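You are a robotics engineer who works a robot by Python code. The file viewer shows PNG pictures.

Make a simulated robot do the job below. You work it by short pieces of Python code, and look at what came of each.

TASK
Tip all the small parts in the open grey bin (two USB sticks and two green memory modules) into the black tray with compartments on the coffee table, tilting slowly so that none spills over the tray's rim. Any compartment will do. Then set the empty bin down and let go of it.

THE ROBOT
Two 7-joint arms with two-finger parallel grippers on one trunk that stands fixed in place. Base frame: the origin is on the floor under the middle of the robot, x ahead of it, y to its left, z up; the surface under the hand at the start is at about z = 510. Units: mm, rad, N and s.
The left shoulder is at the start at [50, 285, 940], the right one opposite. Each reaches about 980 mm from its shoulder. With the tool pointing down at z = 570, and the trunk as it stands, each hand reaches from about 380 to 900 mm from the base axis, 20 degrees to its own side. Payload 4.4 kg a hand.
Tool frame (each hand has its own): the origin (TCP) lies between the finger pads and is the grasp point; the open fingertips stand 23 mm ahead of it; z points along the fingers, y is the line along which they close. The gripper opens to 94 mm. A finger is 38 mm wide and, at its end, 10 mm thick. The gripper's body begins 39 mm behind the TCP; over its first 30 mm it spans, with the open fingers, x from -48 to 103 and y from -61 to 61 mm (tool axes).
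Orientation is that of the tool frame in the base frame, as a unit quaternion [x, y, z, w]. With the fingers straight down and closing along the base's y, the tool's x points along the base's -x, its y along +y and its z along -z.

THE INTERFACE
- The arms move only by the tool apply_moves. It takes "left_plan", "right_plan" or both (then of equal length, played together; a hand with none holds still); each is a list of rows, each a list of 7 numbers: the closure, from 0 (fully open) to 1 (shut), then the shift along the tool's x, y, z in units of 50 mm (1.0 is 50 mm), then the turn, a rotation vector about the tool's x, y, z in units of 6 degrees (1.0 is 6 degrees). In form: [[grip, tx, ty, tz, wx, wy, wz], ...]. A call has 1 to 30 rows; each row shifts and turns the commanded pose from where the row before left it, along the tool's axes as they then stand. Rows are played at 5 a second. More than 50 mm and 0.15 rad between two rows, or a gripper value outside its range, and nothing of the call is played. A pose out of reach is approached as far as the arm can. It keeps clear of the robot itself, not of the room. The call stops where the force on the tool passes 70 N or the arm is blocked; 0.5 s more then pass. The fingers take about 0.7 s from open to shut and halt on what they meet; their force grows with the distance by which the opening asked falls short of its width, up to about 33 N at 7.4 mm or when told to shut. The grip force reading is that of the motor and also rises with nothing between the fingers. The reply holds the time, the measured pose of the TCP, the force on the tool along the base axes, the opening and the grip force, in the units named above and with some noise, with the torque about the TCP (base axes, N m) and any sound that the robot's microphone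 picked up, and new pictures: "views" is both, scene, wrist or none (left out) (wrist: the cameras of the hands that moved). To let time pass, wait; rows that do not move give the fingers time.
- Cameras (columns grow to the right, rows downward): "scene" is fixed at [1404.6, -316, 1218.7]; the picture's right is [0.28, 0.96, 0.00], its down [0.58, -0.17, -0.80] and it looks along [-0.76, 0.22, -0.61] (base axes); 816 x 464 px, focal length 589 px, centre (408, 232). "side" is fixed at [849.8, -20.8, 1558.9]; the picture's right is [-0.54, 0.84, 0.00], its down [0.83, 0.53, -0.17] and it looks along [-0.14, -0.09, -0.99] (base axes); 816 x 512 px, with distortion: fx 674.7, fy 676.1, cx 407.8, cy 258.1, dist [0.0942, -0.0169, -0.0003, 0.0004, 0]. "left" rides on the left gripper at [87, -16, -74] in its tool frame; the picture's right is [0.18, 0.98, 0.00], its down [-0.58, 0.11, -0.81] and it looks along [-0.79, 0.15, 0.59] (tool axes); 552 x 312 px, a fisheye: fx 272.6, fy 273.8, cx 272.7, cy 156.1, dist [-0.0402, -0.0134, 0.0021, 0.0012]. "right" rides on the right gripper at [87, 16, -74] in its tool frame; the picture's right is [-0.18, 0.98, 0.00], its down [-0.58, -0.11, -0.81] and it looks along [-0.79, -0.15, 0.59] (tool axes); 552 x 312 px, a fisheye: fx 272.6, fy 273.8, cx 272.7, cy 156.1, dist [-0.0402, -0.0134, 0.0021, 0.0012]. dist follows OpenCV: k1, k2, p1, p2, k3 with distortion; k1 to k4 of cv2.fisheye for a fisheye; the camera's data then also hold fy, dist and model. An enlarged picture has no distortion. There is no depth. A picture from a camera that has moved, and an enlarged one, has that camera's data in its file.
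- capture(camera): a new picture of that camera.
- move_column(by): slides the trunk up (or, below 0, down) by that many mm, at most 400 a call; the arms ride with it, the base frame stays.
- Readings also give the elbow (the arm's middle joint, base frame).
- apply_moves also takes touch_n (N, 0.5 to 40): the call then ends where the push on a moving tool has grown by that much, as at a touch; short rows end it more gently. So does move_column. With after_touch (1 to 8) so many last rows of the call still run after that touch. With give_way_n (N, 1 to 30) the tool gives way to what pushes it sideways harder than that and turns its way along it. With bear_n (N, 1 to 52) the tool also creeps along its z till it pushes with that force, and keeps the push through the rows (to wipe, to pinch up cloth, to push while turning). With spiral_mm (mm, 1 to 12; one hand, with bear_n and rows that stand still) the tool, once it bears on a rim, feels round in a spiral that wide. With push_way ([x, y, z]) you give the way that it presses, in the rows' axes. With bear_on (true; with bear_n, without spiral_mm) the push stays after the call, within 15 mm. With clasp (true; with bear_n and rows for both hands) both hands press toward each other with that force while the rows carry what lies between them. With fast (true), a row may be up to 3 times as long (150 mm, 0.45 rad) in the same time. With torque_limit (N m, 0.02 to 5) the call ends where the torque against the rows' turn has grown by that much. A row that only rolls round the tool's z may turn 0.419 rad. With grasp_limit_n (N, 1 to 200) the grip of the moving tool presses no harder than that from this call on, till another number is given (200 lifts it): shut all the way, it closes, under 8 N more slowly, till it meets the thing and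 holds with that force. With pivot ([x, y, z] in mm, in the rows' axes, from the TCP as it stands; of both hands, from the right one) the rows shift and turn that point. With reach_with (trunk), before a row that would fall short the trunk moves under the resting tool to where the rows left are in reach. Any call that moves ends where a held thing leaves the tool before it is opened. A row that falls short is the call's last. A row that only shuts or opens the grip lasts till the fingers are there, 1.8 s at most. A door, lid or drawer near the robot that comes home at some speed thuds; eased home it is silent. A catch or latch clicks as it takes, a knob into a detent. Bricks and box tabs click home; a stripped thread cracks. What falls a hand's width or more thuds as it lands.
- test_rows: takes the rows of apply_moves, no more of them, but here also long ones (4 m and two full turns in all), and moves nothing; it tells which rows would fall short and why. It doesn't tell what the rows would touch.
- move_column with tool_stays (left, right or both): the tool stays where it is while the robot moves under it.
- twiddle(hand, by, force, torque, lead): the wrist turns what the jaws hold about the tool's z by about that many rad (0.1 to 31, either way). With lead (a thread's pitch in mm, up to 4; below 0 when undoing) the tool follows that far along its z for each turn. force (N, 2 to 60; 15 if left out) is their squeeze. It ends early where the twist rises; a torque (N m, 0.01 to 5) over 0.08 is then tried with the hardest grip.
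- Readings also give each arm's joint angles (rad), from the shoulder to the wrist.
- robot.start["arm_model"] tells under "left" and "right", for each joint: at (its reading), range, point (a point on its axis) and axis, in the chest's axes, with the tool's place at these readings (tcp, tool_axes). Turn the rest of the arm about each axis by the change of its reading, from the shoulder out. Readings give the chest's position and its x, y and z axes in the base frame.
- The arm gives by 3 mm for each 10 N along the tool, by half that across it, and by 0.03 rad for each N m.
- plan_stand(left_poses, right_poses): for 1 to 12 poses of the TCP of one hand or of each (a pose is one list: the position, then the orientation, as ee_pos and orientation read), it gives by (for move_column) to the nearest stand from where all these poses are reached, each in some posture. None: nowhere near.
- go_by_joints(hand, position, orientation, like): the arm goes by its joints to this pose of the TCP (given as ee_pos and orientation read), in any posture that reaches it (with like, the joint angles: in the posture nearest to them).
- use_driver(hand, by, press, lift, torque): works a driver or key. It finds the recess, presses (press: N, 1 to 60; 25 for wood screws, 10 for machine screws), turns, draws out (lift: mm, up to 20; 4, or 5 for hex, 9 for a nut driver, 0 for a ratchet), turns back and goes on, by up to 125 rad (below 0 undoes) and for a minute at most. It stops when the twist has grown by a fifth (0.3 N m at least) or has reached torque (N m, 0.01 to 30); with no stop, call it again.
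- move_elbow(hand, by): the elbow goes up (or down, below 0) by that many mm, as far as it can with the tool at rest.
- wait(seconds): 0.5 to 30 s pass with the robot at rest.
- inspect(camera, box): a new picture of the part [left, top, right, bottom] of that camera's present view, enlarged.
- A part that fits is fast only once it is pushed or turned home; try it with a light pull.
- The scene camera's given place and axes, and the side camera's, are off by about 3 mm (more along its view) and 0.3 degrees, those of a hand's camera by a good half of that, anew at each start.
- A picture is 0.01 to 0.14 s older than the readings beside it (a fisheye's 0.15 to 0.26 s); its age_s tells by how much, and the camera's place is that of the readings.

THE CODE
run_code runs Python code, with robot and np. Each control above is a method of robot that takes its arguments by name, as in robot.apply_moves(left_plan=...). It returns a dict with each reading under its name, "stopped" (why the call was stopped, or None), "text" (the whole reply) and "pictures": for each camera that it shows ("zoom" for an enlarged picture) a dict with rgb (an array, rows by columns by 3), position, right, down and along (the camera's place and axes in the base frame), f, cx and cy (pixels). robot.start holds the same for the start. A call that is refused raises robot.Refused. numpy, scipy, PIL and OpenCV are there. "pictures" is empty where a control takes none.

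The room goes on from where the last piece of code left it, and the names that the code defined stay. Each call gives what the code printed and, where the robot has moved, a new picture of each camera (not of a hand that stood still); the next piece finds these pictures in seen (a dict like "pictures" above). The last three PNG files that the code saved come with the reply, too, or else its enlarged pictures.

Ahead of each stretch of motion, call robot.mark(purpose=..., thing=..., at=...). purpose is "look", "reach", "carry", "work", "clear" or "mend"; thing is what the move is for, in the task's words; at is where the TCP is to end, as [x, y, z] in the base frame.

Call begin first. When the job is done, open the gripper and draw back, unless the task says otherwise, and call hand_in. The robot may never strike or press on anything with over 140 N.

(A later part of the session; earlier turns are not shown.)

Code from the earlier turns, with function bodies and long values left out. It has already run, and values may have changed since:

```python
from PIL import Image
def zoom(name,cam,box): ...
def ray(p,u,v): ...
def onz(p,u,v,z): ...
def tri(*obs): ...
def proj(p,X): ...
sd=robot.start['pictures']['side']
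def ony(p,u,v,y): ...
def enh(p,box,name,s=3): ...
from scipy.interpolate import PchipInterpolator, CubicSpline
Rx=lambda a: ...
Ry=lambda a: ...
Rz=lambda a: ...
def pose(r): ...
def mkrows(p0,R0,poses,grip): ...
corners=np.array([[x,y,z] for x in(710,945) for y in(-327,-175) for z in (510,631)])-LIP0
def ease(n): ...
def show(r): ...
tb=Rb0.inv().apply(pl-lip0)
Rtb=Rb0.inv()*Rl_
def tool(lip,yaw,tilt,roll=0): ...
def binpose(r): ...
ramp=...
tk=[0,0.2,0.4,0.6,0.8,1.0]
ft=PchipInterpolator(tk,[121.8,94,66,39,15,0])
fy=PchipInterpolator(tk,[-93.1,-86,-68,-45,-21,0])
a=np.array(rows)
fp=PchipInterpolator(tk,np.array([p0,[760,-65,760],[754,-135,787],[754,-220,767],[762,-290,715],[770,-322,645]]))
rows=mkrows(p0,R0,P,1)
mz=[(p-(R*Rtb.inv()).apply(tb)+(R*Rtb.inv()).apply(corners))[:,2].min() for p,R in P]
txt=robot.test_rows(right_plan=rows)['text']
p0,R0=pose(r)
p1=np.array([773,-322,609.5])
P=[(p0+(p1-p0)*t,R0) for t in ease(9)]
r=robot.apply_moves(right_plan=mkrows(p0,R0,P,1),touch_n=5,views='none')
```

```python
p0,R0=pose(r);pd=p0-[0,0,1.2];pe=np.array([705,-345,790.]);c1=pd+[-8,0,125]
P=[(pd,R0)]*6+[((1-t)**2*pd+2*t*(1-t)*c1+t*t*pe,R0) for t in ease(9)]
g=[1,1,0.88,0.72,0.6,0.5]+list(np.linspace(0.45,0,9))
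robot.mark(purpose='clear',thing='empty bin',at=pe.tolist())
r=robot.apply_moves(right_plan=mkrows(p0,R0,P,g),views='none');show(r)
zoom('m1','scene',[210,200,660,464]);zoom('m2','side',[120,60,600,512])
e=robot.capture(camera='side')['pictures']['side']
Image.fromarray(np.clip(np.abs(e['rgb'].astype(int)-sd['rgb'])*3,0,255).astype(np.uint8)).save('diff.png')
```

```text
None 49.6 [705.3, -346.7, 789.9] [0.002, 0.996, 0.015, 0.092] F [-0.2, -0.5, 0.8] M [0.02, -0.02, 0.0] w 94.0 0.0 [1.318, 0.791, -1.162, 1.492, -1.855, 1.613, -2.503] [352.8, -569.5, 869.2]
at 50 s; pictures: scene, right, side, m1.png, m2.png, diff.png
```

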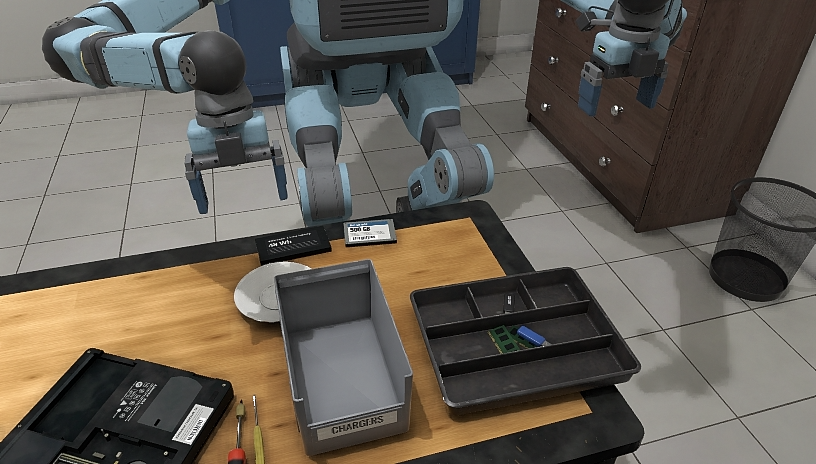

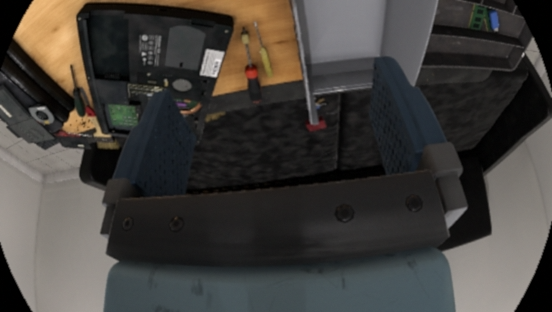

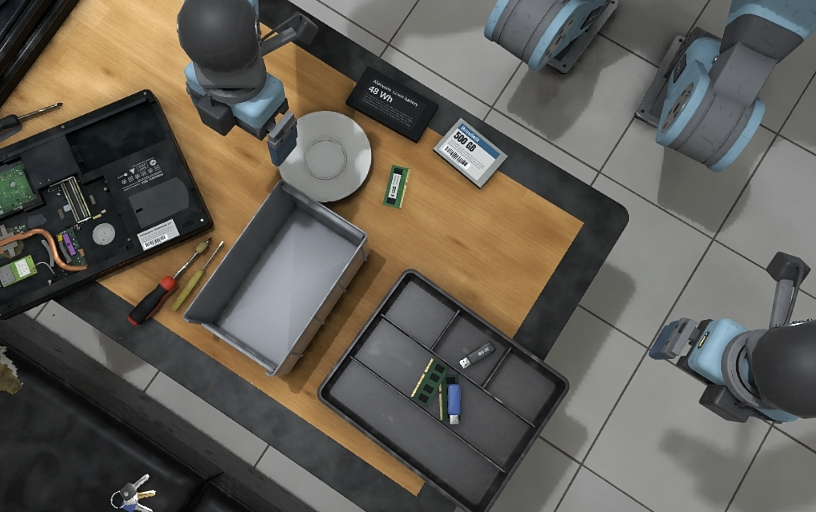

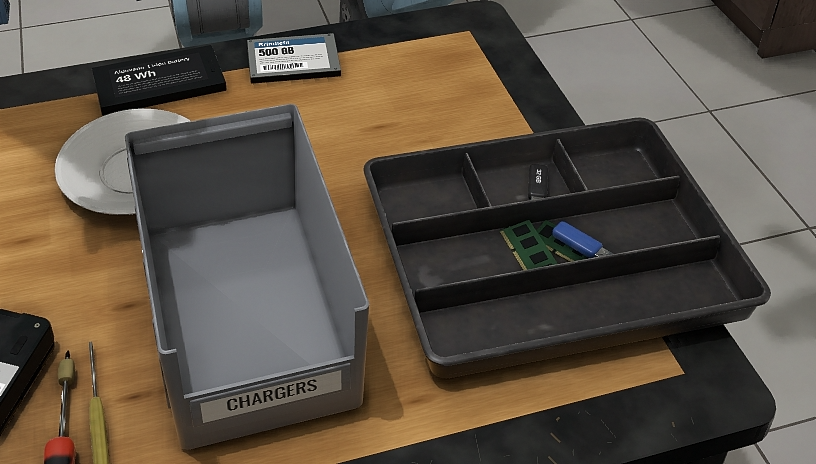

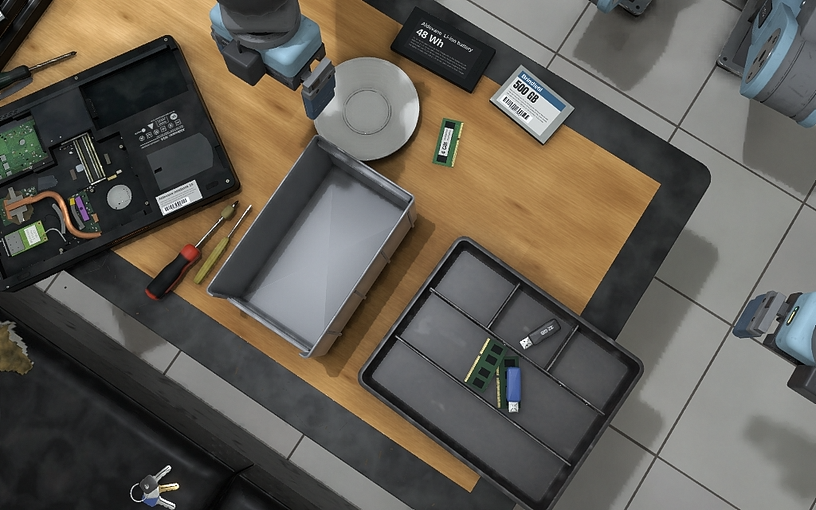

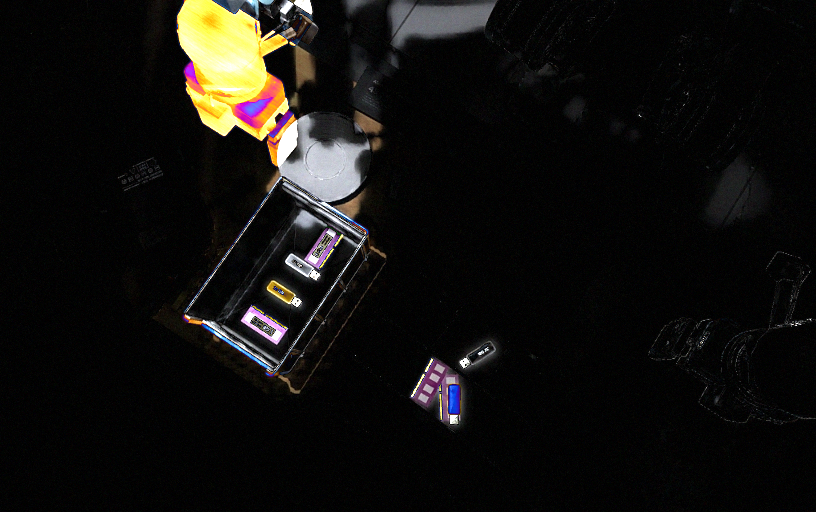

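Request:
hand_in()

```text
Handed in.
```

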